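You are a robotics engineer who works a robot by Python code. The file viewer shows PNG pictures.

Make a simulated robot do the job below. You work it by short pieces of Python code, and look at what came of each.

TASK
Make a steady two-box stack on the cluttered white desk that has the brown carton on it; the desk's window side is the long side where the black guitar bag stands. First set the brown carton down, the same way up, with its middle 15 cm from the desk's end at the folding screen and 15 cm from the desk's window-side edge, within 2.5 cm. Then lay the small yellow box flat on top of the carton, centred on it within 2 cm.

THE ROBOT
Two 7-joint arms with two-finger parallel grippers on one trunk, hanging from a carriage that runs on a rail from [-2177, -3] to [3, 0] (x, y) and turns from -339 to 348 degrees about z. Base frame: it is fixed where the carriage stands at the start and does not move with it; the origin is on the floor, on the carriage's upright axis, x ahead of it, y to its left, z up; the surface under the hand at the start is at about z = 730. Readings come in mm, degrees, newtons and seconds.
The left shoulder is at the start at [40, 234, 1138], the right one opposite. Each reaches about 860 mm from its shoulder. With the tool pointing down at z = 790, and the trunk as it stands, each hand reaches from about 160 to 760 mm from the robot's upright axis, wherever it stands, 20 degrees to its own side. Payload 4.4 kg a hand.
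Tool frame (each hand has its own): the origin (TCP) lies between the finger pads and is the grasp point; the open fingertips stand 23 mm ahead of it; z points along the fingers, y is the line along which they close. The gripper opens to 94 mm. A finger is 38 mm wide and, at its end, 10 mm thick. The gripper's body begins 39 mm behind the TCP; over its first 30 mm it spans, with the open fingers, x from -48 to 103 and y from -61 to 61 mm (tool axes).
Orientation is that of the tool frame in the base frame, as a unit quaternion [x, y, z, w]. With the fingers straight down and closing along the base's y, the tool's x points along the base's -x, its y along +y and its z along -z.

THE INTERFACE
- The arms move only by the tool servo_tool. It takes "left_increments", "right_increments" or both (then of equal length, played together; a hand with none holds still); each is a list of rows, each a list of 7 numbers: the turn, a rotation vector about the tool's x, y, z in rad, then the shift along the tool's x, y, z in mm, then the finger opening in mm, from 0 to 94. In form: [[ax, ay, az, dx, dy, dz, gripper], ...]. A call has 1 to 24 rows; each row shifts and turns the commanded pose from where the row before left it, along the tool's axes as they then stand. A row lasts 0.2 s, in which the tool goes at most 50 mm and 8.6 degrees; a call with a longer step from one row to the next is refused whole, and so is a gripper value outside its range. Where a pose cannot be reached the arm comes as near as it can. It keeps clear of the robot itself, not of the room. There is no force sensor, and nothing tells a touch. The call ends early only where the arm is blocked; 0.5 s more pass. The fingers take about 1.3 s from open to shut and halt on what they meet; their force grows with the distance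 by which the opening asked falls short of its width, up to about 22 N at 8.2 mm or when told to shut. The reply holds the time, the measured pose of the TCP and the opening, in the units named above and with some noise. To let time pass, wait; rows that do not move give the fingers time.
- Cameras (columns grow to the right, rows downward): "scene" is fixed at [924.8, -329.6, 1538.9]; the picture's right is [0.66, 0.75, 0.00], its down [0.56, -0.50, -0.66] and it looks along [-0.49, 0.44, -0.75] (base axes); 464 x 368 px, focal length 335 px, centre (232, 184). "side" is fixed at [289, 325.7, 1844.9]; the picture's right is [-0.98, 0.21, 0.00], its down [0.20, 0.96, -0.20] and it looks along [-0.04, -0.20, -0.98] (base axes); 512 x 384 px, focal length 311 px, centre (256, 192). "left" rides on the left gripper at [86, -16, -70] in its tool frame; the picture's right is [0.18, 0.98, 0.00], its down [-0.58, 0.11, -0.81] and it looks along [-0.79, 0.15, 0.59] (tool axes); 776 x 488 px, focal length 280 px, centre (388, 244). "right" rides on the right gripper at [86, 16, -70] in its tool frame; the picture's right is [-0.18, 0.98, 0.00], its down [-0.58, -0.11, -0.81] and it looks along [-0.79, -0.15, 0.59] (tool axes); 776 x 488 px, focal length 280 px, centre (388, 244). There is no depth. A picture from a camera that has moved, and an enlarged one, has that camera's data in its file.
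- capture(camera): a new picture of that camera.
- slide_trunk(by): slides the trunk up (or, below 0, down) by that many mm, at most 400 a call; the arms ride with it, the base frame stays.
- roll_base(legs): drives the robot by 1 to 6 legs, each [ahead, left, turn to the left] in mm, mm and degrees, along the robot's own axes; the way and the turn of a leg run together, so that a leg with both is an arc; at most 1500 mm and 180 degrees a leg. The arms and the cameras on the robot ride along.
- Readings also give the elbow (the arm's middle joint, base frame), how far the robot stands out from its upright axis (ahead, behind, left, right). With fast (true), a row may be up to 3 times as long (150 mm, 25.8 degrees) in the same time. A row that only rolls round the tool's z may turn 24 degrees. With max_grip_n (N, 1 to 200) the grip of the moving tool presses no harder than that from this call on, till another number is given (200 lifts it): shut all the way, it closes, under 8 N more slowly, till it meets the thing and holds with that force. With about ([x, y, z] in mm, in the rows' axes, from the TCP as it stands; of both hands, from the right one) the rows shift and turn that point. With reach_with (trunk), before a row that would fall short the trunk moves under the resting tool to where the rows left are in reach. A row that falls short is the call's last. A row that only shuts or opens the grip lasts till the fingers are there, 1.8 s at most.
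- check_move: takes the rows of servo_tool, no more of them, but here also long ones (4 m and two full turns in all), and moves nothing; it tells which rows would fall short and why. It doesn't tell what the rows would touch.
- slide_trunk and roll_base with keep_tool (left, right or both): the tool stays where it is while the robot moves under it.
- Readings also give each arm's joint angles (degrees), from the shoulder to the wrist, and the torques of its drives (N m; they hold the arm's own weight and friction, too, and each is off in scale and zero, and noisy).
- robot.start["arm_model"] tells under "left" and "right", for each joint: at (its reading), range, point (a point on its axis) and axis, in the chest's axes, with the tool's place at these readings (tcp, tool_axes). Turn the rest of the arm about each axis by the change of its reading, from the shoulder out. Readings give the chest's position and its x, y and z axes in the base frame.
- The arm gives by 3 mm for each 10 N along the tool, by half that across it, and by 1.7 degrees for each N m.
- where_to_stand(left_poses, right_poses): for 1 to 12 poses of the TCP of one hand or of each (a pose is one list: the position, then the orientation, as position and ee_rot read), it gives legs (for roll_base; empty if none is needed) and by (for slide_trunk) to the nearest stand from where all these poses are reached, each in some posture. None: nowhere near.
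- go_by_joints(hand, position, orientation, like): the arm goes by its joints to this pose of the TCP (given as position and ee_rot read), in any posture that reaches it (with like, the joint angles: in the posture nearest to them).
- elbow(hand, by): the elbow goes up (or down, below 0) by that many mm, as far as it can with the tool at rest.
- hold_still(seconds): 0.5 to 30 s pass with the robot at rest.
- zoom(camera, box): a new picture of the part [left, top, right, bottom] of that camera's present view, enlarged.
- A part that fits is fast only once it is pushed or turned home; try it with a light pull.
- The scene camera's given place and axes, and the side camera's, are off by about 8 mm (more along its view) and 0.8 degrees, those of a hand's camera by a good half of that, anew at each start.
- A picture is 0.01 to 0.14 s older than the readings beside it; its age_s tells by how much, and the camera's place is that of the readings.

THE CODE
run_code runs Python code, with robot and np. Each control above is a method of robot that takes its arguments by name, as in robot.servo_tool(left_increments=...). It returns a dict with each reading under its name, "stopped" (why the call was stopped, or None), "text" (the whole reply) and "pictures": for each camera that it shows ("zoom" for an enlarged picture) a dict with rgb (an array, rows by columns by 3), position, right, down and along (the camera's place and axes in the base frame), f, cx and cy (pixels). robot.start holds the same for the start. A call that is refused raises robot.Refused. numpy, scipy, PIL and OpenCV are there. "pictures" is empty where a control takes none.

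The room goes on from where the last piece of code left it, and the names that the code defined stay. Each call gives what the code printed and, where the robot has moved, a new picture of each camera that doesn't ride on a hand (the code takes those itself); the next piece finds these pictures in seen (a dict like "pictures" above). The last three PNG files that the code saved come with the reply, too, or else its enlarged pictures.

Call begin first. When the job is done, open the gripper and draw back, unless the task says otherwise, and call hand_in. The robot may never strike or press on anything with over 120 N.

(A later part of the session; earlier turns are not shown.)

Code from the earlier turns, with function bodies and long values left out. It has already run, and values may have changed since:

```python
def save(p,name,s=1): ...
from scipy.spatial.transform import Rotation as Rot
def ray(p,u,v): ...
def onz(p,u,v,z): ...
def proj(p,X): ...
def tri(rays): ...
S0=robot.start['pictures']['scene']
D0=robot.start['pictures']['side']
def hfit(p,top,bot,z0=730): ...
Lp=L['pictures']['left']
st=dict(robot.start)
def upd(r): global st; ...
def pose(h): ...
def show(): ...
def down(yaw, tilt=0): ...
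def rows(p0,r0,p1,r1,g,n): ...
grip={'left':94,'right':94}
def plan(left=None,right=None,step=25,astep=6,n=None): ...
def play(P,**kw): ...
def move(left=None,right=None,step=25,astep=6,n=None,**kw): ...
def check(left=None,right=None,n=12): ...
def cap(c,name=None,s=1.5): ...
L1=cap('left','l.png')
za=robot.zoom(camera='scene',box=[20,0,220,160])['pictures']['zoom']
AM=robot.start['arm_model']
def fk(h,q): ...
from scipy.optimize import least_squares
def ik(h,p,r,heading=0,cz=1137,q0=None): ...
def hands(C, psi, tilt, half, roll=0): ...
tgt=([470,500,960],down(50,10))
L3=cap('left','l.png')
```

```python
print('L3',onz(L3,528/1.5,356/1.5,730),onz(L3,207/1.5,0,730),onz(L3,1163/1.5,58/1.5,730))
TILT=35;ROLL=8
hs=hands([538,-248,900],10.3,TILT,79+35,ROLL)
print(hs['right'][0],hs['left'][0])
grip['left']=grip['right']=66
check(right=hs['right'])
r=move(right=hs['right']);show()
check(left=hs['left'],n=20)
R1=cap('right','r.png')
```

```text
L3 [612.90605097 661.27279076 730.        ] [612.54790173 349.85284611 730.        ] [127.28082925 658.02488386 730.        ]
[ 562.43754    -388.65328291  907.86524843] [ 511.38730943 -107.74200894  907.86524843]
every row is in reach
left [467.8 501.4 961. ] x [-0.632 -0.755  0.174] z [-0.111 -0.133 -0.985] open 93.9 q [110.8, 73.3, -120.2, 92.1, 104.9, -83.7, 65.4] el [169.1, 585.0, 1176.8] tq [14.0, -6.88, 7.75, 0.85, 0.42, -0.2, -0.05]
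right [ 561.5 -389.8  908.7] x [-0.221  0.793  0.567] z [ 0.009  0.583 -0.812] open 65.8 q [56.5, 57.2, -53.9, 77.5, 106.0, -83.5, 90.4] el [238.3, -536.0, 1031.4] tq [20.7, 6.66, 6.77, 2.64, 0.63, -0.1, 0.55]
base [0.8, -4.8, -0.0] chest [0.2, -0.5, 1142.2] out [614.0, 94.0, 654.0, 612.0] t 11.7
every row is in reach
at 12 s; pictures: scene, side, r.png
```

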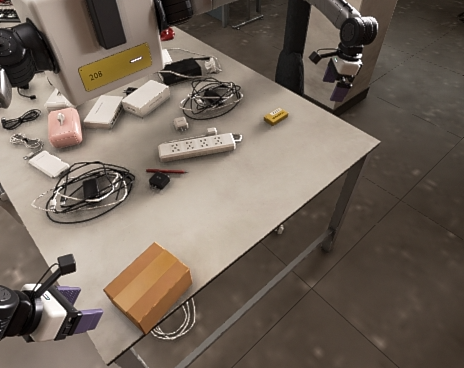

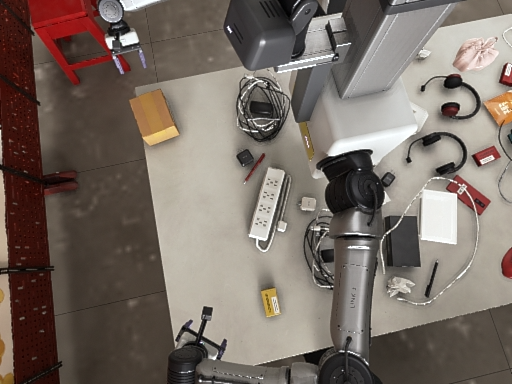

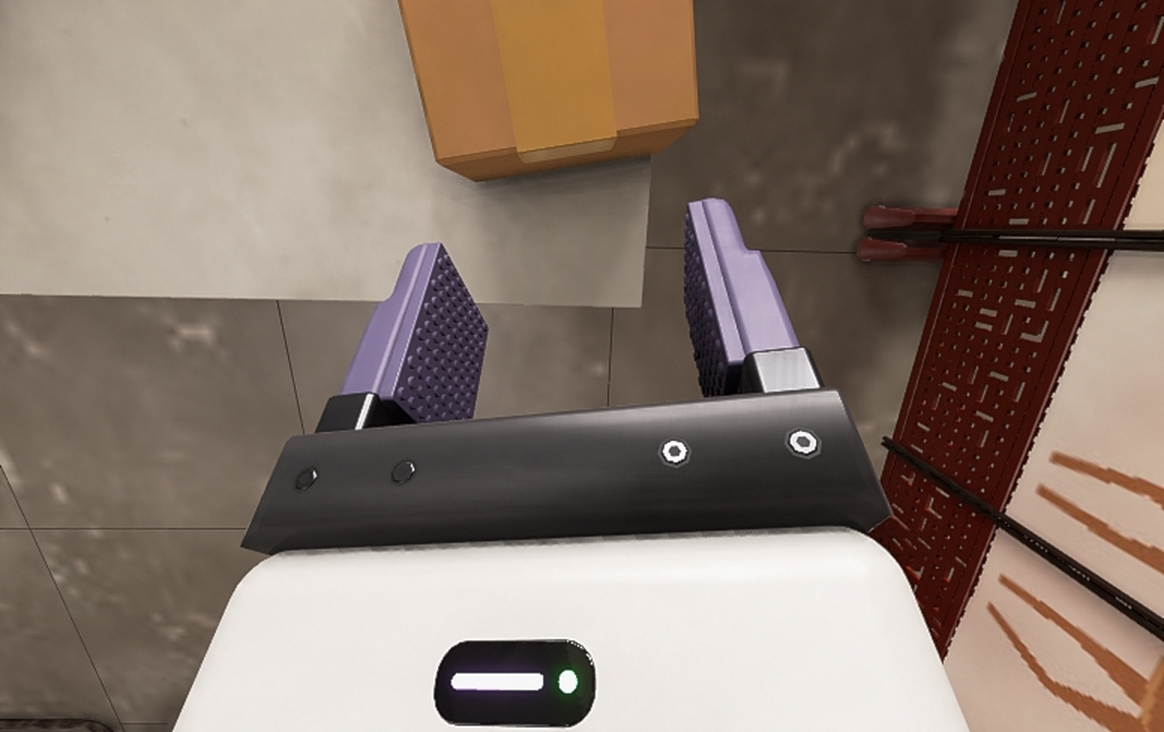

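```python
REF={k:v for k,v in seen.items()}
r=move(left=([490,200,940],down(80,25)),step=30);show()
r=move(left=hs['left']);show()
L4=cap('left','l.png')
print([onz(R1,u/1.5,v/1.5,810).round(1) for u,v in((437,162),(698,119))])
```

```text
left [491.6 197.6 940.9] x [-0.159 -0.892  0.423] z [-0.071 -0.417 -0.906] open 65.8 q [103.1, 49.4, -117.1, 106.9, 114.8, -55.0, 124.9] el [300.2, 501.6, 1189.7] tq [18.84, -2.28, 7.56, 0.48, 0.65, 0.11, -0.11]
right [ 561.5 -389.7  908.6] x [-0.223  0.796  0.563] z [ 0.01   0.58  -0.815] open 65.8 q [56.4, 57.1, -54.0, 77.4, 105.9, -83.3, 90.3] el [238.7, -536.1, 1035.8] tq [19.75, 7.15, 6.22, 2.34, 0.78, -0.13, 0.48]
base [0.8, -4.8, -0.0] chest [0.4, -0.3, 1144.3] out [614.0, 94.0, 581.0, 612.0] t 14.4
left [ 509.6 -105.9  904.1] x [ 0.064 -0.819  0.57 ] z [ 0.211 -0.547 -0.81 ] open 65.8 q [117.8, -7.3, -144.9, 96.7, 121.8, -0.5, 173.6] el [378.7, 170.8, 1287.6] tq [21.19, 3.34, 3.29, -2.11, 0.12, 0.6, -0.05]
right [ 561.3 -389.6  908.4] x [-0.223  0.796  0.563] z [ 0.01   0.58  -0.815] open 65.8 q [56.9, 57.3, -53.9, 77.8, 106.0, -83.8, 90.8] el [237.0, -534.7, 1031.0] tq [19.52, 7.21, 7.27, 2.46, 0.82, -0.06, 0.48]
base [0.8, -4.8, -0.0] chest [0.5, 0.5, 1137.4] out [614.0, 94.0, 298.0, 613.0] t 17.4
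[array([ 497.8, -333.9,  810. ]), array([ 612.9, -313.5,  810. ])]
at 17 s; pictures: scene, side, l.png
```

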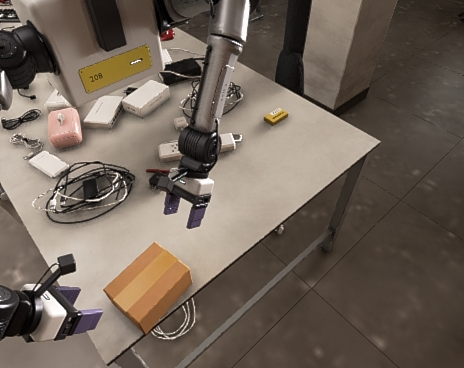

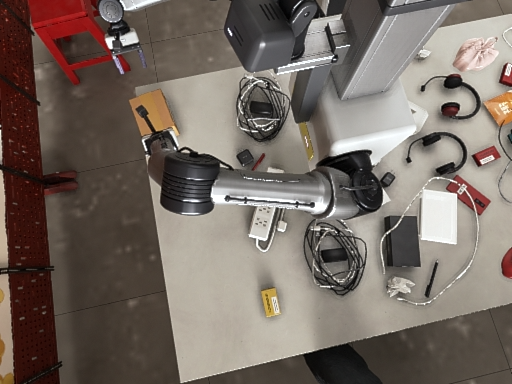

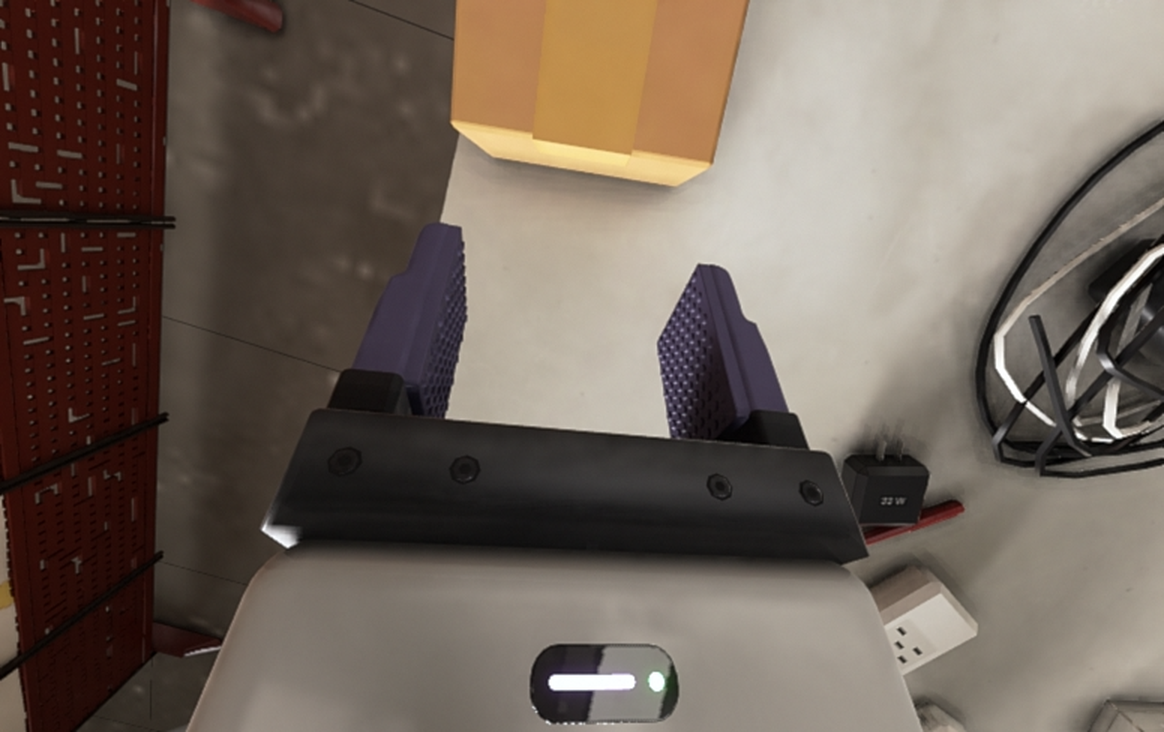

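```python
print([onz(L4,u/1.5,v/1.5,810).round(1) for u,v in((451,121),(712,164))])
r=upd(robot.elbow(hand='left',by=-250));print(r['text'][:300]);show()
```

```text
[array([ 589.3, -157.6,  810. ]), array([ 477.5, -177.6,  810. ])]
time: 17.9
left_position: [509.5, -105.5, 904.2]
left_ee_rot: [0.716, -0.627, 0.272, 0.142]
left_opening: 65.8
left_joint angles: [117.8, -7.3, -144.9, 96.8, 121.7, -0.4, 173.6]
left_joint torques: [20.61, 3.36, 3.73, -2.65, 0.11, 0.49, -0.07]
left_elbow: [378.7, 170.8, 1287.6]
left hand out of reac
left [ 509.5 -105.5  904.2] x [ 0.066 -0.821  0.568] z [ 0.211 -0.544 -0.812] open 65.8 q [117.8, -7.3, -144.9, 96.8, 121.7, -0.4, 173.6] el [378.7, 170.8, 1287.6] tq [20.61, 3.36, 3.73, -2.65, 0.11, 0.49, -0.07]
right [ 561.4 -389.4  908.4] x [-0.224  0.793  0.566] z [ 0.009  0.582 -0.813] open 65.8 q [56.9, 57.3, -53.9, 77.8, 106.0, -83.8, 90.8] el [237.0, -534.7, 1031.0] tq [20.48, 7.15, 6.97, 2.02, 0.72, -0.08, 0.51]
base [0.8, -4.8, -0.0] chest [0.6, 0.7, 1137.4] out [614.0, 94.0, 299.0, 612.0] t 17.9
at 18 s; pictures: scene, side
```

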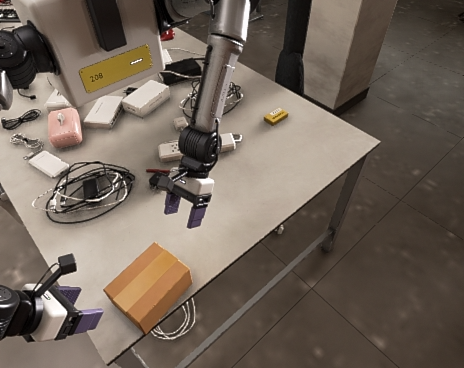

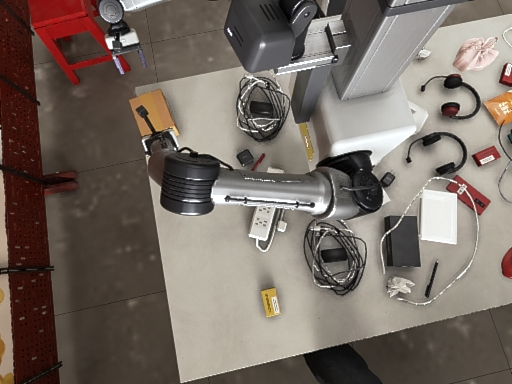

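```python
print(r['text'][250:700])
def ik_el(h,p,r,ez,q0,heading=0,cz=1137):
    Rh=Rot.from_euler('z',heading,degrees=True)
    pc=Rh.inv().apply(np.array(p)-[0,0,cz]);Rc=(Rh.inv()*r).as_matrix()
    def f(q):
        P,M,pts=fk(h,q)
        return np.r_[P-pc,200*Rot.from_matrix(M.T@Rc).as_rotvec(),0.2*(pts[3][2]+cz-ez)]
    s=least_squares(f,q0);e=f(s.x)
    return s.x.round(0),round(float(np.linalg.norm(e[:6])),1),(Rh.apply(fk(h,s.x)[2][3])+[0,0,cz]).round(0)
for P in (hs['left'],hands([538,-248,778],10.3,TILT,79,ROLL)['left']):
    q=np.array([40,-3,-50,77,45,-74,152.])
    for ez in (850,900,950,1000,1050,1100,1150,1200):
        q,e,el=ik_el('left',*P,ez,q);print(ez,q,e,el)
```

```text
lbow: [378.7, 170.8, 1287.6]
left hand out of reach, approached as far as the arm can: row 1
right_position: [561.4, -389.4, 908.4]
right_ee_rot: [0.594, 0.744, 0.242, -0.187]
right_opening: 65.8
right_joint angles: [56.9, 57.3, -53.9, 77.8, 106.0, -83.8, 90.8]
right_joint torques: [20.48, 7.15, 6.97, 2.02, 0.72, -0.08, 0.51]
right_elbow: [237.0, -534.7, 1031.0]
trunk travel left (down, up): [-275.0, 495.0]
robot x, y, heading: [0.8, -4.8, -0.0]

850 [ 34. -12. -30.  96.  27. -98. 144.] 0.0 [264. 141. 850.]
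900 [ 48.   4. -52.  96.  47. -83. 163.] 0.0 [332. 238. 900.]
950 [ 58.  10. -65.  96.  56. -73. 172.] 0.0 [363. 274. 950.]
1000 [ 67.  13. -77.  96.  62. -64. 178.] 0.0 [ 385.  292. 1000.]
1050 [ 76.  15. -89.  96.  67. -55. 183.] 0.0 [ 400.  298. 1050.]
1100 [  85.   14. -100.   96.   72.  -46.  187.] 0.0 [ 409.  295. 1100.]
1150 [  94.   12. -111.   96.   76.  -36.  191.] 0.0 [ 413.  281. 1150.]
1200 [ 102.    8. -122.   96.   81.  -26.  195.] 0.0 [ 410.  257. 1200.]
850 [ 37.  -3. -50.  81.  36. -72. 151.] 0.0 [279. 192. 850.]
900 [ 49.   5. -69.  81.  48. -61. 164.] 0.0 [332. 235. 900.]
950 [ 60.   7. -84.  81.  56. -51. 173.] 0.0 [366. 249. 950.]
1000 [ 69.   7. -98.  81.  62. -42. 181.] 0.0 [ 390.  248. 1000.]
1050 [  78.    4. -111.   81.   67.  -32.  188.] 0.0 [ 406.  235. 1050.]
1100 [  87.   -0. -124.   81.   71.  -22.  197.] 0.0 [ 413.  208. 1100.]
1150 [  96.   -8. -139.   81.   69.   -9.  213.] 0.0 [ 409.  163. 1150.]
1200 [ 106.  -26. -163.   81.  -72.  -14.  379.] 0.0 [ 369.   65. 1200.]
at 18 s; pictures: none, as the robot has not moved
```

```python
FL=Rot.from_euler('z',180,degrees=True)
P={'left_increments':[[0,0,np.pi/15,0,0,0,66]]*15}
print(robot.check_move(**P)['text'])
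r=play(P);show()
r=upd(robot.elbow(hand='left',by=-230));print(r['text'][250:400]);show()
L5=cap('left','l.png')
```

```text
every row is in reach
left [ 510.3 -105.9  905.6] x [-0.068  0.823 -0.564] z [ 0.21  -0.541 -0.814] open 65.8 q [104.1, 5.9, -125.2, 96.3, 82.2, -22.4, 16.2] el [408.0, 250.4, 1214.5] tq [21.05, 0.24, 6.39, -0.52, -0.01, 0.43, -0.02]
right [ 561.7 -389.7  908.8] x [-0.222  0.793  0.567] z [ 0.011  0.584 -0.812] open 65.8 q [56.7, 57.2, -53.9, 77.6, 106.0, -83.6, 90.6] el [238.1, -533.5, 1034.7] tq [19.4, 6.53, 7.18, 1.64, 0.76, -0.11, 0.5]
base [0.8, -4.8, -0.0] chest [-0.8, -0.9, 1141.5] out [615.0, 94.0, 316.0, 612.0] t 21.4
 [382.0, 289.9, 992.9]
right_position: [561.7, -389.4, 908.4]
right_ee_rot: [0.594, 0.744, 0.242, -0.187]
right_opening: 65.8
right_joint angles: [56.
left [ 510.1 -106.3  905.3] x [-0.071  0.823 -0.564] z [ 0.211 -0.54  -0.814] open 65.8 q [65.8, 13.3, -76.1, 96.3, 61.1, -64.9, -3.2] el [382.0, 289.9, 992.9] tq [21.01, -3.04, 7.39, 5.9, 0.06, 0.55, -0.04]
right [ 561.7 -389.4  908.4] x [-0.224  0.793  0.566] z [ 0.009  0.582 -0.813] open 65.8 q [56.8, 57.3, -53.9, 77.7, 106.0, -83.7, 90.7] el [239.4, -535.7, 1030.1] tq [19.99, 6.75, 6.49, 2.18, 0.75, -0.07, 0.56]
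base [0.8, -4.8, -0.0] chest [0.1, -0.4, 1139.1] out [614.0, 94.0, 356.0, 612.0] t 23.2
at 23 s; pictures: scene, side, l.png
```

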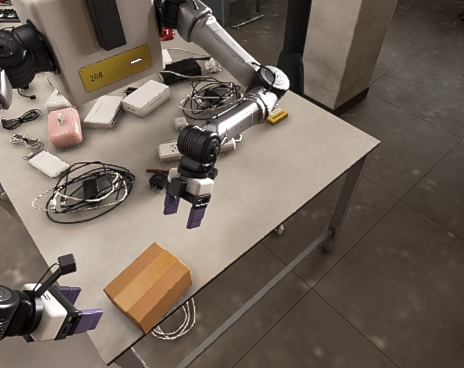

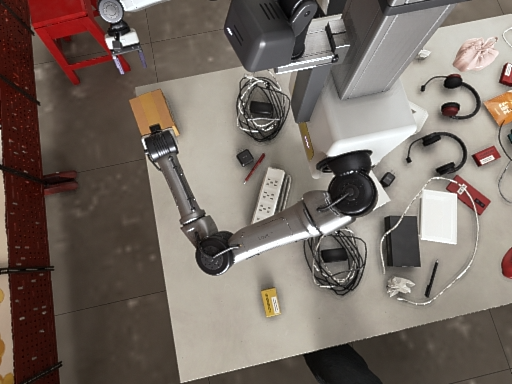

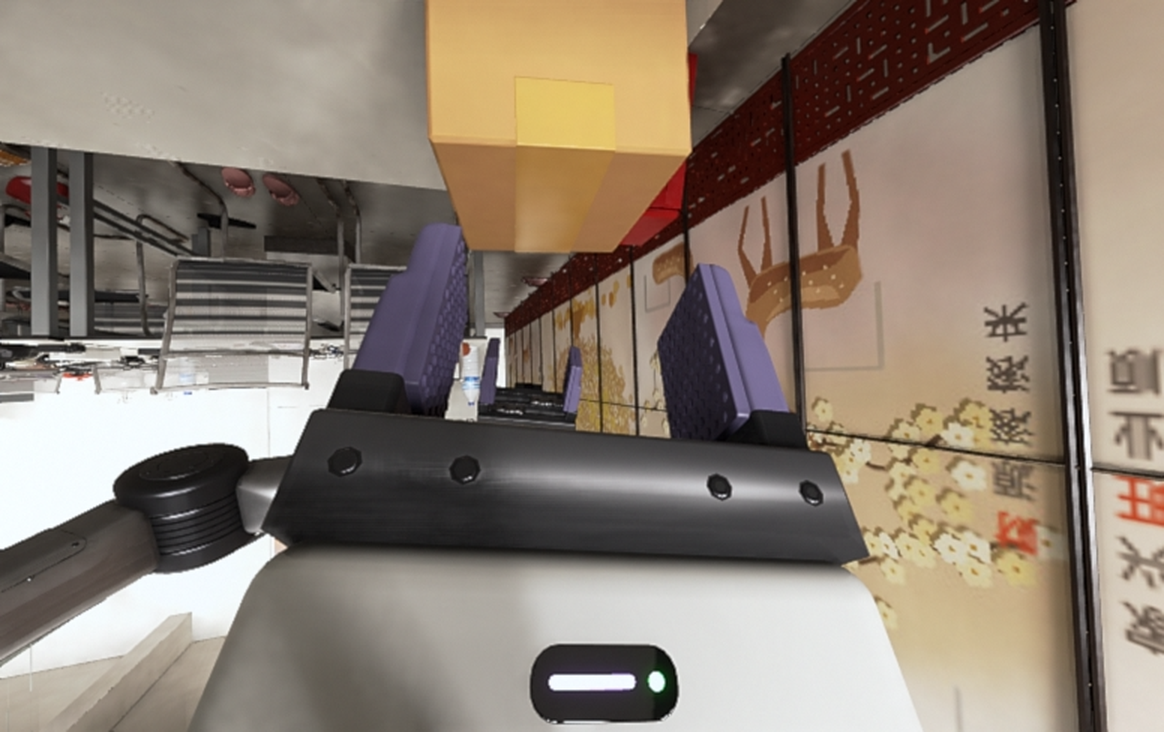

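```python
def hands2(C,psi,half):
    o=hands(C,psi,TILT,half,ROLL);o['left']=(o['left'][0],o['left'][1]*FL);return o
C0=np.array([541,-247,780.]);PSI0=10.1
H=hands2(C0+[0,0,60],PSI0,79+22)
r=move(**H,step=15);show()
H=hands2(C0,PSI0,79+20)
check(**H)
r=move(**H,step=10);show()
for h in H: print(h,(pose(h)[0]-H[h][0]).round(1),np.degrees((pose(h)[1]*H[h][1].inv()).as_rotvec()).round(2))
L6=cap('left','l.png');R6=cap('right','r.png')
za=robot.zoom(camera='scene',box=[70,190,240,360])['pictures']['zoom'];save(za,'a.png',2)
```

```text
left [ 515.5 -120.   845.3] x [-0.065  0.821 -0.568] z [ 0.214 -0.544 -0.811] open 65.8 q [61.3, 11.0, -78.6, 90.0, 57.3, -59.2, -6.3] el [369.7, 277.1, 966.5] tq [20.04, -2.4, 7.59, 6.01, 0.03, 0.43, -0.09]
right [ 561.  -373.2  847. ] x [-0.224  0.793  0.566] z [ 0.009  0.582 -0.813] open 65.8 q [51.8, 54.4, -54.7, 75.4, 103.8, -78.6, 87.7] el [235.7, -523.8, 1005.7] tq [19.99, 8.33, 6.87, 2.88, 0.73, -0.1, 0.58]
base [0.8, -4.8, -0.0] chest [-0.3, -0.4, 1139.1] out [614.0, 94.0, 343.0, 601.0] t 24.6
every row is in reach
left [ 518.7 -119.9  788.3] x [-0.065  0.821 -0.568] z [ 0.214 -0.544 -0.811] open 65.8 q [57.0, 9.8, -80.4, 84.1, 55.1, -53.8, -9.9] el [355.6, 268.1, 937.1] tq [20.04, -3.67, 6.67, 7.17, 0.07, 0.49, -0.05]
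right [ 563.9 -374.   788.8] x [-0.225  0.79   0.571] z [ 0.016  0.589 -0.808] open 65.8 q [47.9, 50.8, -54.9, 69.1, 102.7, -75.2, 81.7] el [242.1, -510.1, 981.2] tq [20.01, 7.74, 6.35, 2.64, 0.75, -0.19, 0.58]
base [0.8, -4.8, -0.0] chest [-0.1, -0.5, 1139.1] out [616.0, 94.0, 337.0, 587.0] t 26.3
left [1.2 1.5 0.4] [ 0.03 -0.07  0.03]
right [ 1.6 -1.   0.9] [ 0.28 -0.28  0.  ]
at 26 s; pictures: scene, side, l.png, r.png, a.png
```

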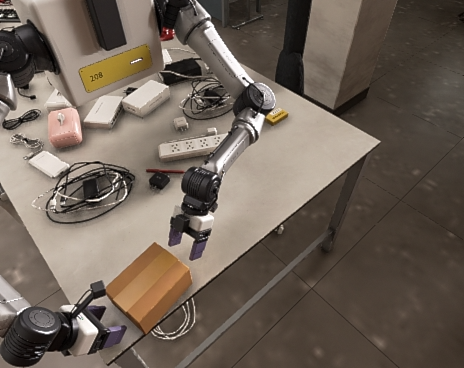

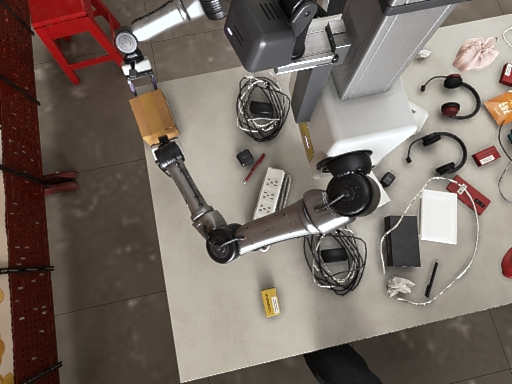

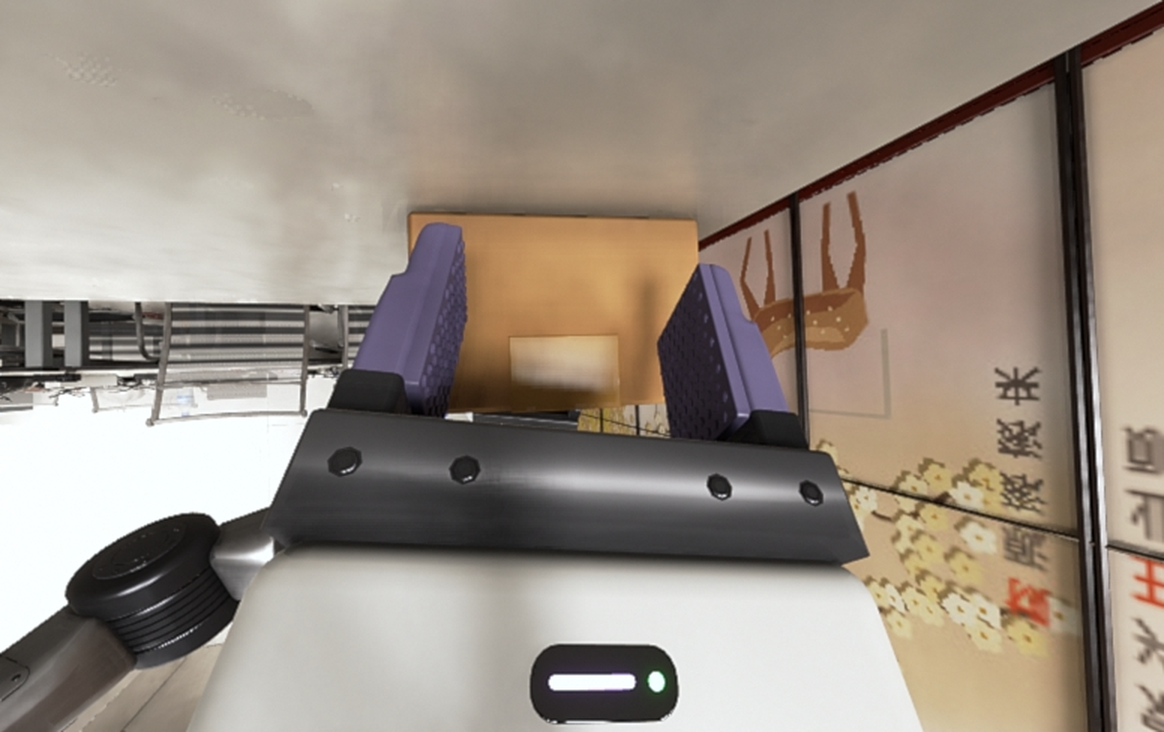

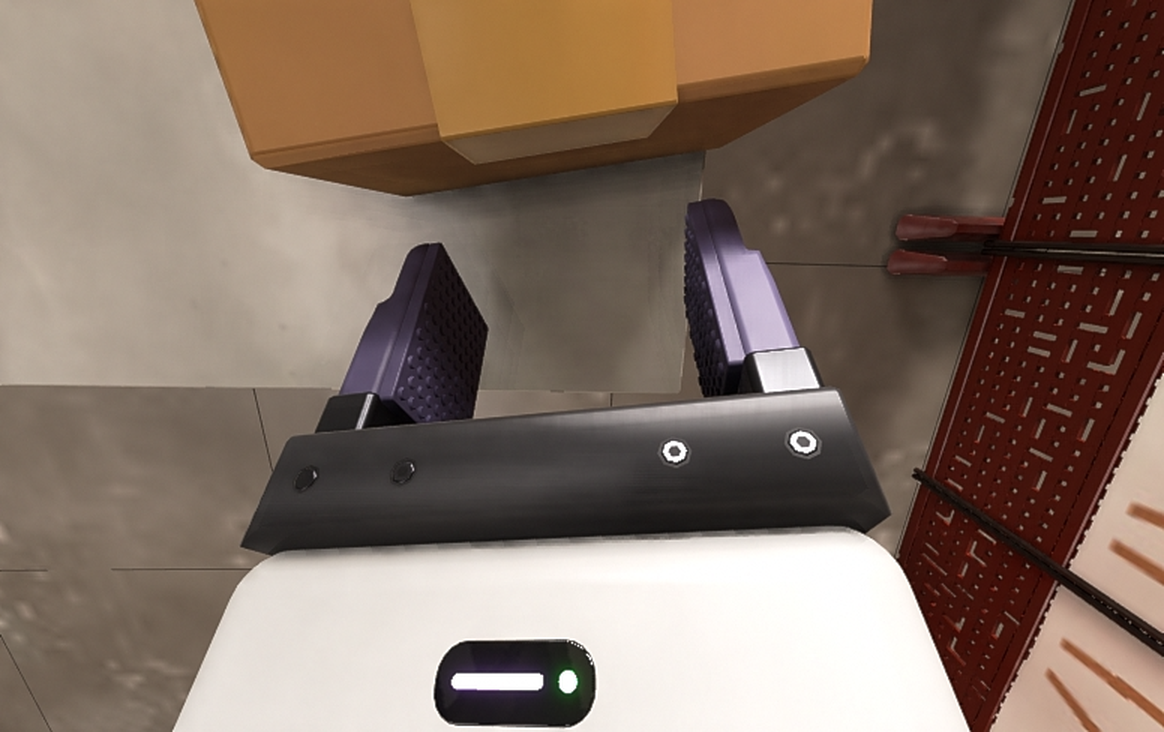

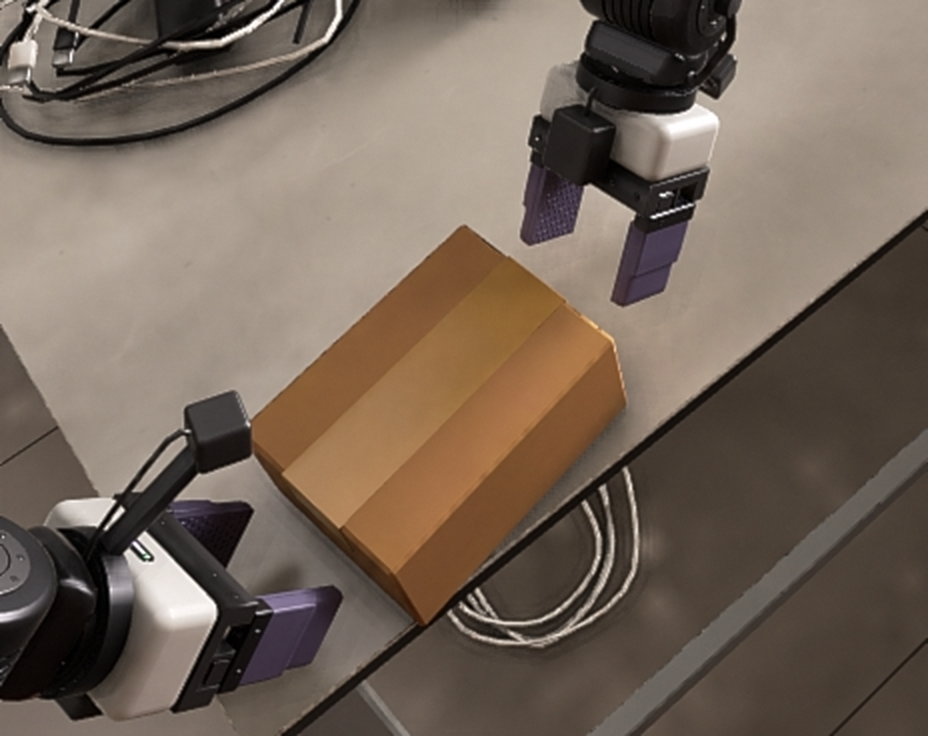

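```python
U=np.array([-np.sin(np.radians(PSI0)),np.cos(np.radians(PSI0)),0]);W=np.array([U[1],-U[0],0])
def cw(X): d=np.array(X)-C0;return np.round([d@W,d@U,X[2]],1)
print('R top',[cw(onz(R6,u/1.5,v/1.5,810)) for u,v in((252,159),(868,61))])
print('R bot',[cw(onz(R6,u/1.5,v/1.5,730)) for u,v in((410,196),(720,146))])
print('R tri',[ (cw(tri([ray(R6,a[0]/1.5,a[1]/1.5),ray(R1,b[0]/1.5,b[1]/1.5)])[0])) for a,b in(((252,159),(437,162)),((868,61),(698,119)),((410,196),(478,181)))])
print('L bot',[cw(onz(L6,u/1.5,v/1.5,730)) for u,v in((409,212),(697,220))])
print('L tri',[ (cw(tri([ray(L5,a[0]/1.5,a[1]/1.5),ray(L4,b[0]/1.5,b[1]/1.5)])[0])) for a,b in(((429,141),(712,164)),((691,153),(451,121)))])
print('L tri bot',[ (cw(tri([ray(L6,a[0]/1.5,a[1]/1.5),ray(L4,b[0]/1.5,b[1]/1.5)])[0])) for a,b in(((409,212),(675,186)),((697,220),(494,158)))])
for h,s,cam in(('left',-1,L6),('right',1,R6)):
    p,r=pose(h)
    for y in(-33,33):
        X=p+r.apply([19*s,y,23]);print(h,cw(X),(proj(cam,X)*1.5).round(),(proj(cam,p+r.apply([-19*s,y,23]))*1.5).round(),(proj(za,X)*2).round())
```

```text
R top [array([-56.5, -76.8, 810. ]), array([ 60.6, -77.2, 810. ])]
R bot [array([-55. , -77.5, 730. ]), array([ 60.9, -77.5, 730. ])]
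R tri [array([-58.4, -76.8, 807.1]), array([ 57.7, -78.5, 814.3]), array([-56.9, -77. , 724. ])]
L bot [array([-57.3,  67.1, 730. ]), array([ 62.7,  65.7, 730. ])]
L tri [array([-52.3,  80.4, 814.8]), array([ 59. ,  79.7, 814.4])]
L tri bot [array([-51. ,  82.2, 735.4]), array([ 58.6,  81.8, 736.1])]
left [-31.2 100.3 775.8] [472. 317.] [469. 215.] [537. 258.]
left [ 34.1 100.3 785.1] [667. 341.] [715. 254.] [616. 313.]
right [ -31.2 -100.2  776.3] [457. 255.] [502. 340.] [265. 523.]
right [  34.1 -100.3  785.8] [697. 217.] [693. 317.] [342. 597.]
at 26 s; pictures: none, as the robot has not moved
```

```python
def avgpose(n=4):
    A={'left':[],'right':[]};Tq={'left':[],'right':[]}
    for i in range(n):
        upd(robot.hold_still(seconds=0.5))
        for h in A: A[h].append(pose(h));Tq[h].append(st[h+'_joint torques'])
    return {h:(np.mean([a[0] for a in A[h]],0),Rot.concatenate([a[1] for a in A[h]]).mean()) for h in A},{h:np.mean(Tq[h],0) for h in A}
cmd,tq0=avgpose()
def cmove(T,n,**kw):
    global cmd
    P={h+'_increments':rows(*cmd[h],*T[h],grip[h],n) for h in T}
    r=play(P,**kw)
    for h in T: cmd[h]=T[h]
    return r
def lag():
    u=cmd['left'][0]-cmd['right'][0];u[2]=0;u/=np.linalg.norm(u)
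    dc=(cmd['left'][0]-cmd['right'][0])@u;dm=(pose('left')[0]-pose('right')[0])@u
    print('cmd gap %.1f meas %.1f lag %.1f'%(dc,dm,dm-dc),[(pose(h)[0]-cmd[h][0]).round(1) for h in cmd],[np.degrees((pose(h)[1]*cmd[h][1].inv()).as_rotvec()).round(1) for h in cmd])
def squeeze(a,b,n=2):
    u=cmd['left'][0]-cmd['right'][0];u[2]=0;u/=np.linalg.norm(u)
    r=cmove({'left':(cmd['left'][0]-u*a,cmd['left'][1]),'right':(cmd['right'][0]+u*b,cmd['right'][1])},n);lag()
    print('   dtq',[(np.array(st[h+'_joint torques'])-tq0[h]).round(1) for h in cmd]);return r
squeeze(16,19,6)
for i in range(4): squeeze(1.5,1.5)
R7=cap('right','r.png');L7=cap('left','l.png')
```

```text
cmd gap 223.1 meas 221.9 lag -1.1 [array([-0.3, -2. ,  0.9]), array([ 0.9, -0.7,  0.5])] [array([ 0.,  0., -0.]), array([-0. ,  0.1,  0. ])]
   dtq [array([-0.2, -1.1, -0.2, -0.1, -0.1,  0. , -0.1]), array([-0.2, -1.8,  0.5,  0.5,  0.2,  0. ,  0. ])]
cmd gap 220.1 meas 219.4 lag -0.7 [array([-1.8, -1.9,  0.6]), array([ 1. , -0.7,  0. ])] [array([ 0. ,  0.1, -0.1]), array([-0. ,  0.1,  0. ])]
   dtq [array([ 0.4, -0.9, -0. ,  0.3, -0. , -0.1, -0. ]), array([ 0.1, -1.4, -0.1,  1.3,  0.2, -0.2,  0. ])]
cmd gap 217.1 meas 216.4 lag -0.6 [array([ 1.2, -1.8,  2.2]), array([ 0.1, -1.3,  0. ])] [array([ 0.,  0., -0.]), array([-0. ,  0.1,  0. ])]
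   dtq [array([ 0.7, -1.1, -0. ,  0.1,  0. ,  0.3,  0. ]), array([-1. , -2. , -0.3,  1. ,  0.2,  0.2,  0.1])]
cmd gap 214.1 meas 216.6 lag 2.5 [array([ 0.3, -0.9,  1.7]), array([-0.5, -3.6,  0.7])] [array([ 0.1,  0.1, -0.1]), array([-0.1, -0. , -0. ])]
   dtq [array([-0.6, -3.1, -0.1,  0.5, -0. ,  0.7,  0. ]), array([-0.7, -3.4, -0.2,  1.2,  0.8, -0. ,  0.1])]
cmd gap 211.1 meas 214.9 lag 3.8 [array([-0.1,  0.4,  2.2]), array([ 0.1, -3.5,  1.1])] [array([ 0.3,  0.2, -0. ]), array([-0.3, -0.1,  0. ])]
   dtq [array([ 1.1, -5.6,  0.7,  0.6,  0.1,  1.2,  0.1]), array([-0.7, -4.6, -0.3,  2.9,  1.2, -0.1,  0.1])]
at 33 s; pictures: scene, side, r.png, l.png
```

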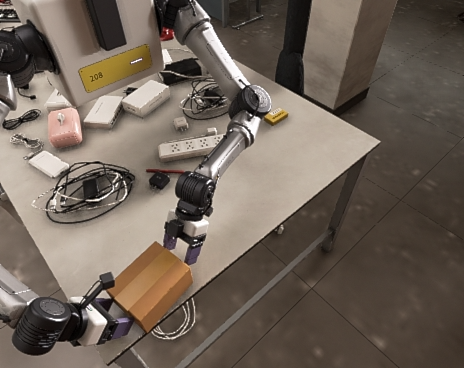

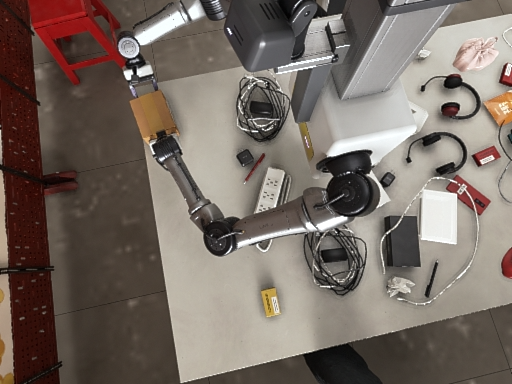

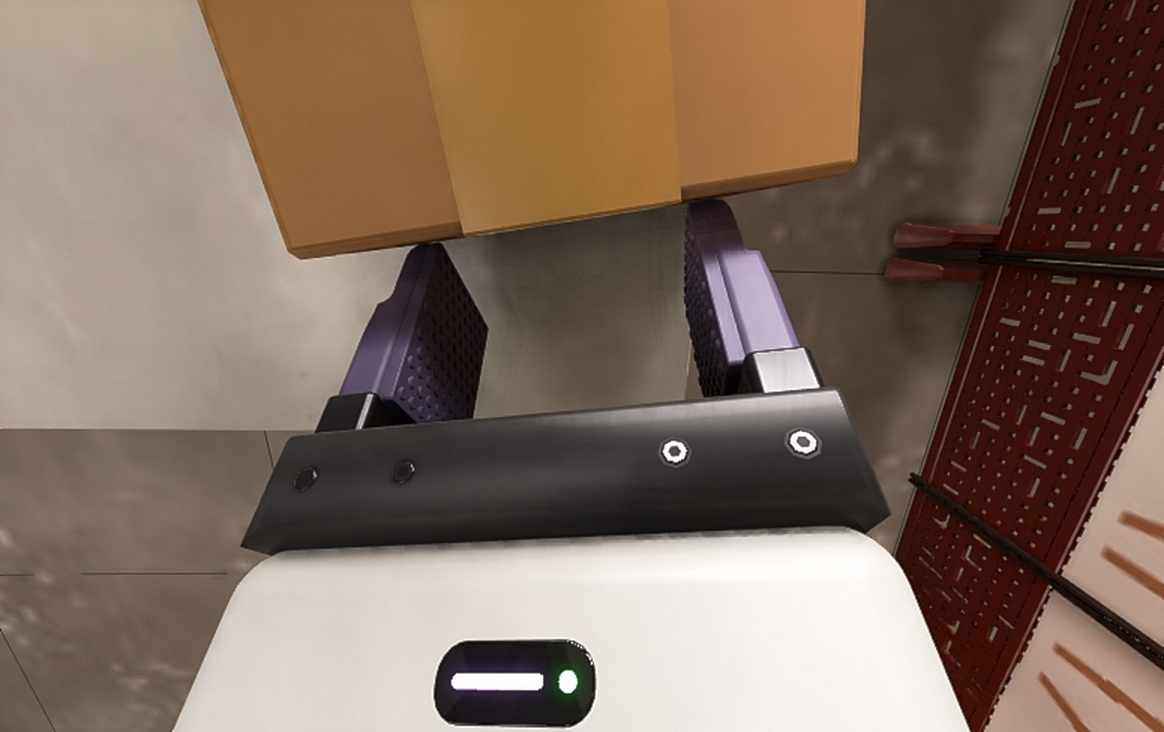

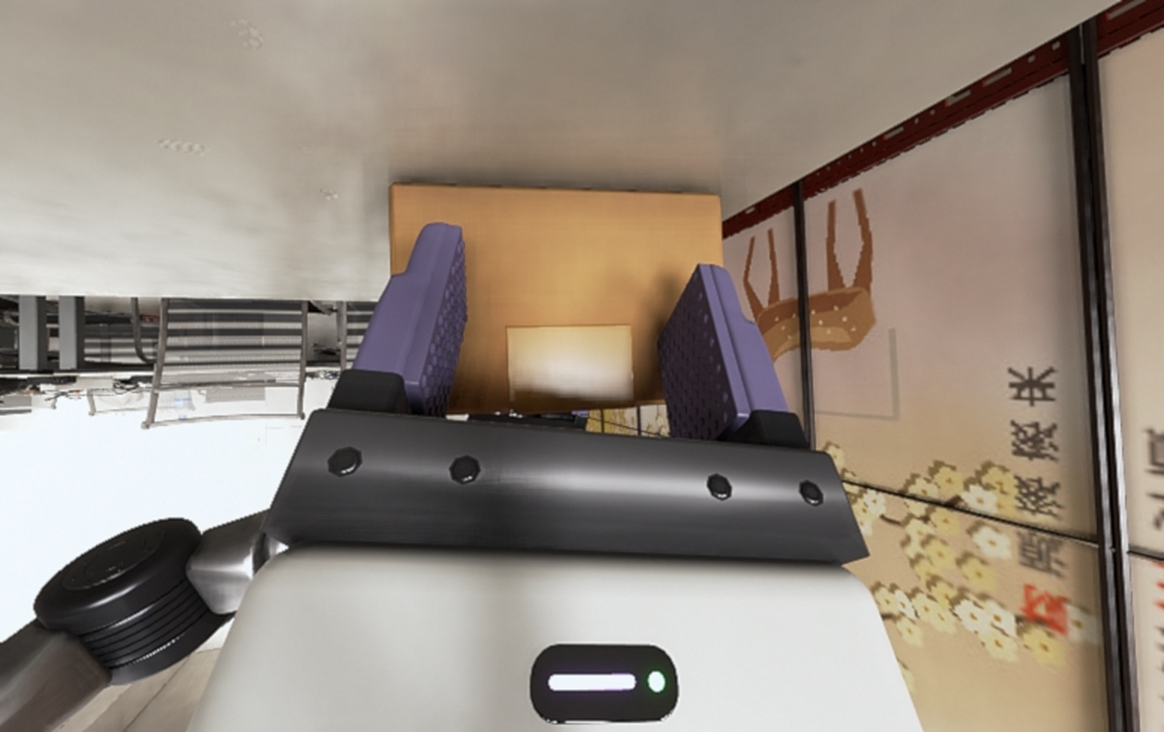

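```python
squeeze(2,2)
def carry(d=(0,0,0),dpsi=0,n=6):
    c=(cmd['left'][0]+cmd['right'][0])/2;Rz=Rot.from_euler('z',dpsi,degrees=True)
    P={h+'_increments':[] for h in cmd};cur=dict(cmd)
    s=np.arange(1,n+1)/n;s=0.5*s+0.5*(3*s**2-2*s**3)
    for k in s:
        Rk=Rot.from_euler('z',dpsi*k,degrees=True)
        for h in cmd:
            nx=(c+np.array(d)*k+Rk.apply(cmd[h][0]-c),Rk*cmd[h][1])
            P[h+'_increments']+=rows(*cur[h],*nx,grip[h],1);cur[h]=nx
    t=robot.check_move(**P)['text']
    if 'every row is in reach' not in t: print('NOT MOVED',t);return None
    r=play(P);cmd.update(cur);lag();return r
carry((0,0,12),n=5)
print('   dtq',[(np.array(st[h+'_joint torques'])-tq0[h]).round(1) for h in cmd])
R8=cap('right','r.png');L8=cap('left','l.png')
za=robot.zoom(camera='scene',box=[70,190,240,360])['pictures']['zoom'];save(za,'a.png',2)
```

```text
cmd gap 207.1 meas 214.6 lag 7.5 [array([0. , 2.2, 1.9]), array([ 0.6, -5.3,  0.8])] [array([0.4, 0.1, 0. ]), array([-0.4, -0.1,  0.1])]
   dtq [array([ 0.8, -6.2,  0.9,  1.3,  0.2,  1.5,  0.1]), array([-0.9, -7.2, -0.8,  5.1,  1.8,  0.1,  0.1])]
cmd gap 207.1 meas 216.1 lag 9.0 [array([0.5, 2.9, 0.7]), array([ 1.3, -6.1, -0.5])] [array([0.5, 0. , 0. ]), array([-0.5,  0. , -0. ])]
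   dtq [array([ 1.1, -6.4,  1.3,  1.5,  0.2,  1.5,  0.1]), array([-1.2, -6.5, -0.7,  3.4,  1.6, -0.1,  0.1])]
at 35 s; pictures: scene, side, r.png, l.png, a.png
```

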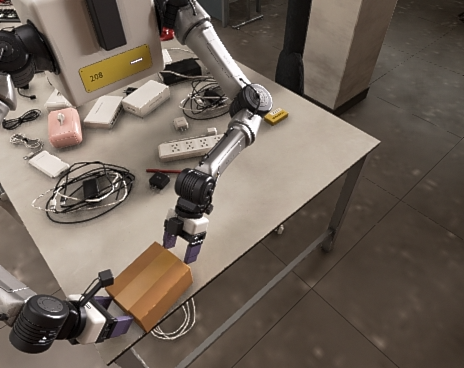

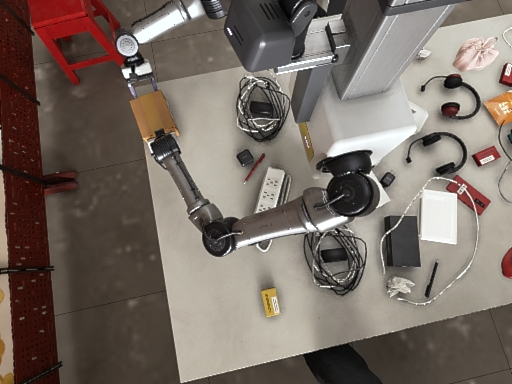

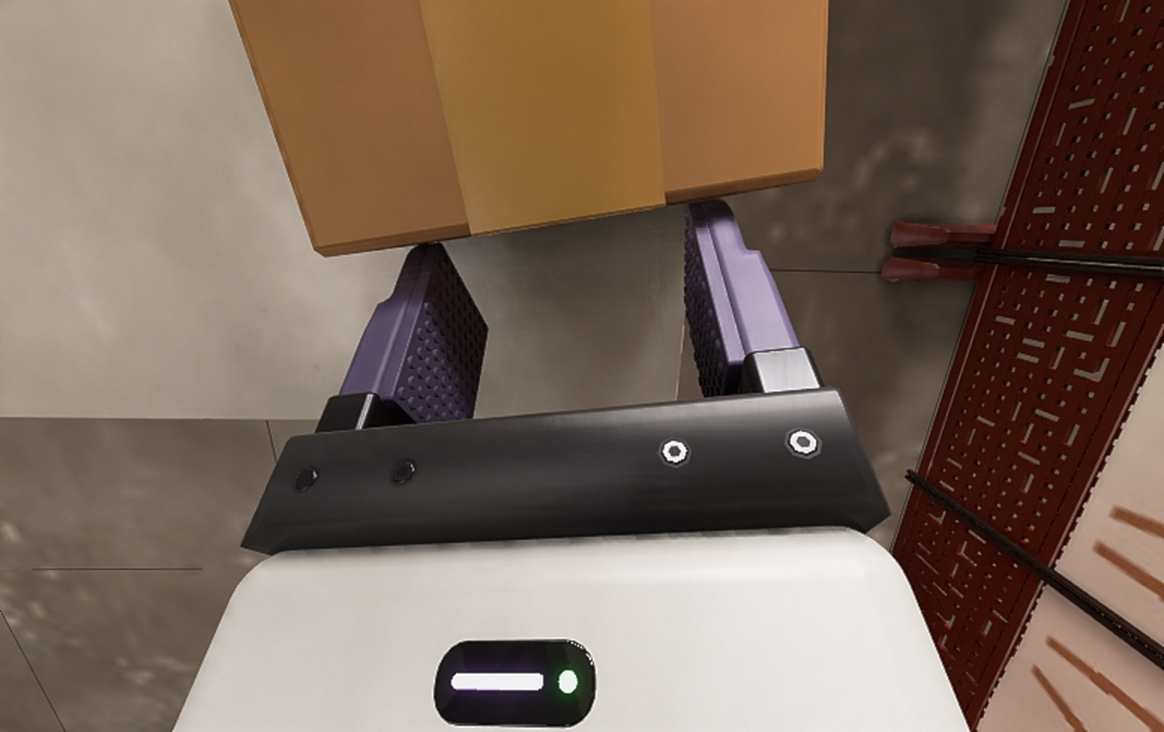

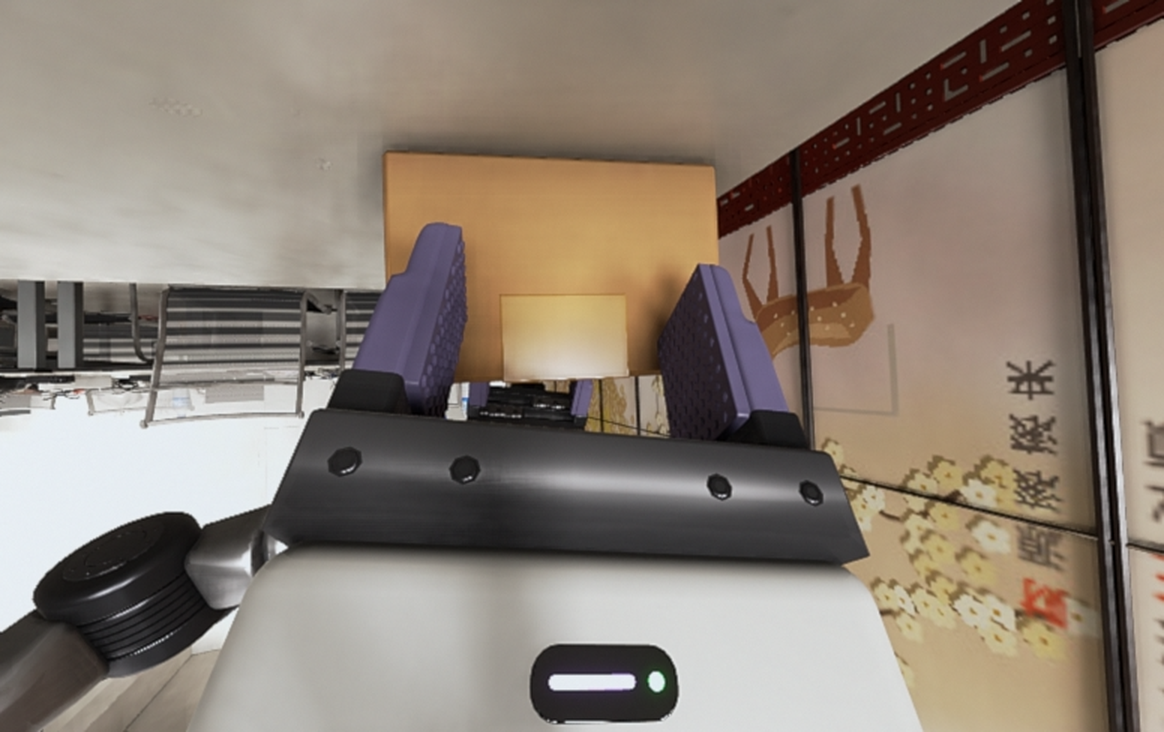

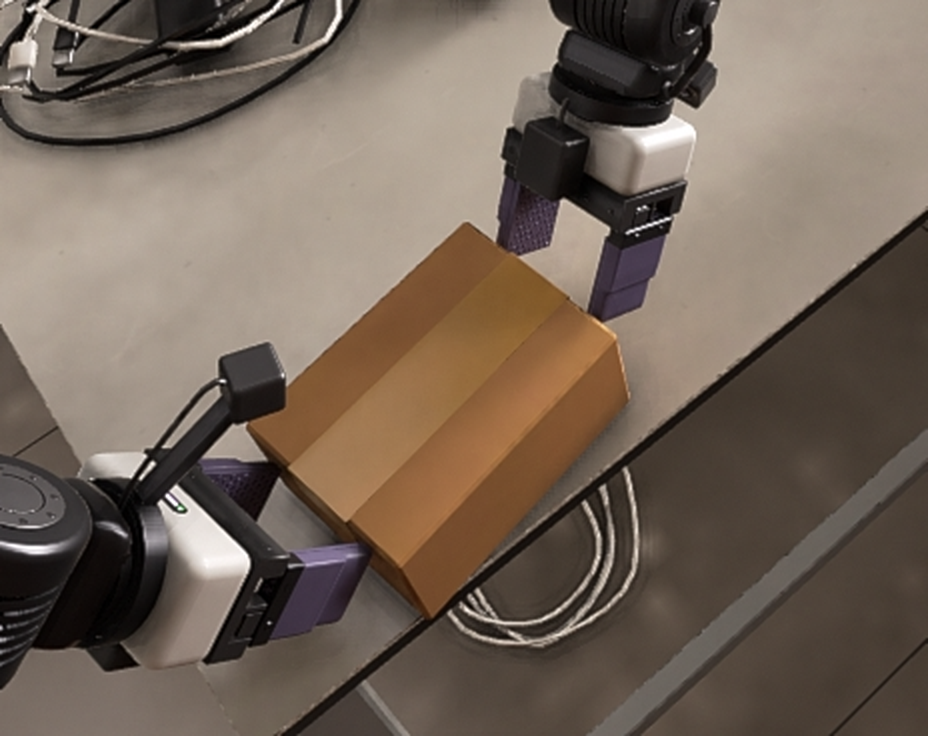

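```python
def jac(h,q,off):
    P,M,_=fk(h,q);X=P+M@off;J=np.zeros((6,7))
    for i in range(7):
        q2=np.array(q,float);q2[i]+=0.01
        P2,M2,_=fk(h,q2);J[:3,i]=(P2+M2@off-X)/1000/np.radians(0.01);J[3:,i]=Rot.from_matrix(M2@M.T).as_rotvec()/np.radians(0.01)
    return J
def force(h,dt):
    J=jac(h,st[h+'_joint angles'],np.array([-17 if h=='left' else 17,0,22.]))
    w=1/np.array([.8,.8,.6,.6,.15,.15,.1])
    F=np.linalg.lstsq(J[:3].T*w[:,None],dt*w,rcond=None)[0]
    return F.round(1),(dt-J[:3].T@F).round(1)
m,tq=avgpose(5)
for h in cmd:
    print(h,(tq[h]-tq0[h]).round(2),force(h,tq[h]-tq0[h]),(m[h][0]-cmd[h][0]).round(1))
    print(jac(h,st[h+'_joint angles'],np.array([-17 if h=='left' else 17,0,22.]))[:3].round(2))
print('R top',[cw(onz(R8,u/1.5,v/1.5,810)) for u,v in((313,249),(823,170))],[cw(onz(R7,u/1.5,v/1.5,810)) for u,v in((288,251),(858,162))])
```

```text
left [ 0.95 -6.35  0.99  1.76  0.25  1.61  0.04] (array([  2. , -11.3,   0.2]), array([ 0.2, -0.2,  0. , -0.1,  0. , -0. ,  0. ])) [0.5 2.9 0.7]
[[ 0.35  0.34  0.25 -0.32 -0.13  0.04  0.02]
 [ 0.    0.6  -0.04 -0.22 -0.04 -0.14  0.  ]
 [ 0.49 -0.21  0.4   0.24 -0.    0.12  0.  ]]
right [-0.99 -6.78 -0.49  3.6   1.53  0.01  0.07] (array([-1.4, 11. ,  0.1]), array([-0.5, -0.1,  0.4, -0.2,  0. , -0. ,  0.1])) [ 1.3 -6.1 -0.4]
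[[ 0.35 -0.07  0.23 -0.1  -0.03  0.18  0.02]
 [ 0.   -0.62 -0.06  0.33  0.13  0.02  0.  ]
 [ 0.52  0.06  0.36  0.15  0.12  0.02  0.  ]]
R top [array([-56. , -72.2, 810. ]), array([ 60.3, -72.8, 810. ])] [array([-55.2, -73.3, 810. ]), array([ 59.2, -73.8, 810. ])]
at 38 s; pictures: scene, side
```

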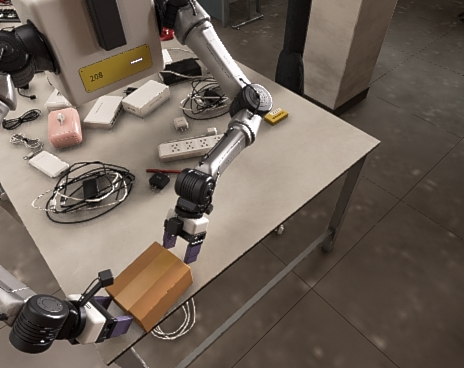

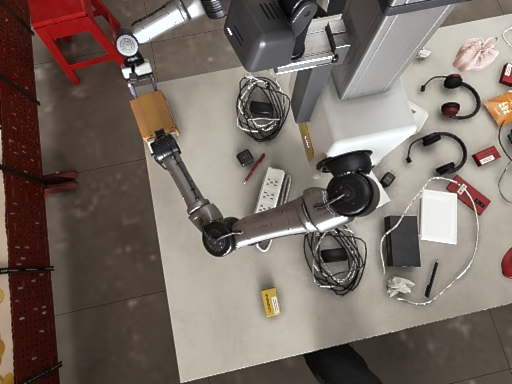

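```python
def F(): 
    return [force(h,np.array(st[h+'_joint torques'])-tq0[h])[0] for h in cmd]
carry((0,0,-8),n=3);print(F())
carry((0,0,-8),n=3);print(F())
for i in range(4):
    upd(robot.hold_still(seconds=0.5));print(F());lag()
R9=cap('right','r.png');L9=cap('left','l.png')
```

```text
cmd gap 207.1 meas 216.1 lag 9.1 [array([0.3, 3.3, 1.6]), array([ 2.1, -5.6, -0.9])] [array([0.5, 0. , 0. ]), array([-0.4, -0.1,  0.1])]
[array([  2.4, -12.6,  -0.7]), array([-1.5, 12.7, -1.1])]
cmd gap 207.1 meas 216.8 lag 9.8 [array([1.9, 4.3, 1.5]), array([ 2.6, -5.5,  0.1])] [array([0.4, 0.1, 0. ]), array([-0.4, -0. , -0. ])]
[array([  2.6, -12.1,  -1.1]), array([-1.4, 12. , -1. ])]
[array([  2.5, -11.8,  -0.2]), array([-1.6, 11.7, -0.3])]
cmd gap 207.1 meas 216.8 lag 9.8 [array([2. , 4.3, 1.5]), array([ 2.1, -5.6,  0. ])] [array([0.4, 0.1, 0. ]), array([-0.5,  0. , -0. ])]
[array([  1.8, -11.9,  -0.7]), array([-2.2, 12. , -0.7])]
cmd gap 207.1 meas 216.8 lag 9.8 [array([2. , 4.3, 1.5]), array([ 2.1, -5.6,  0. ])] [array([0.4, 0.1, 0. ]), array([-0.5,  0. , -0. ])]
[array([  2.4, -13.1,  -1.4]), array([-1.9, 11.7, -0.3])]
cmd gap 207.1 meas 216.8 lag 9.8 [array([2. , 4.3, 1.5]), array([ 2.1, -5.6, -0.1])] [array([0.4, 0.1, 0. ]), array([-0.5,  0. , -0. ])]
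[array([  2.5, -12.1,  -0.8]), array([-2. , 11.7, -0.2])]
cmd gap 207.1 meas 216.8 lag 9.8 [array([2. , 4.3, 1.5]), array([ 2.1, -5.6, -0.1])] [array([0.4, 0.1, 0. ]), array([-0.5,  0. , -0. ])]
at 42 s; pictures: scene, side, r.png, l.png
```

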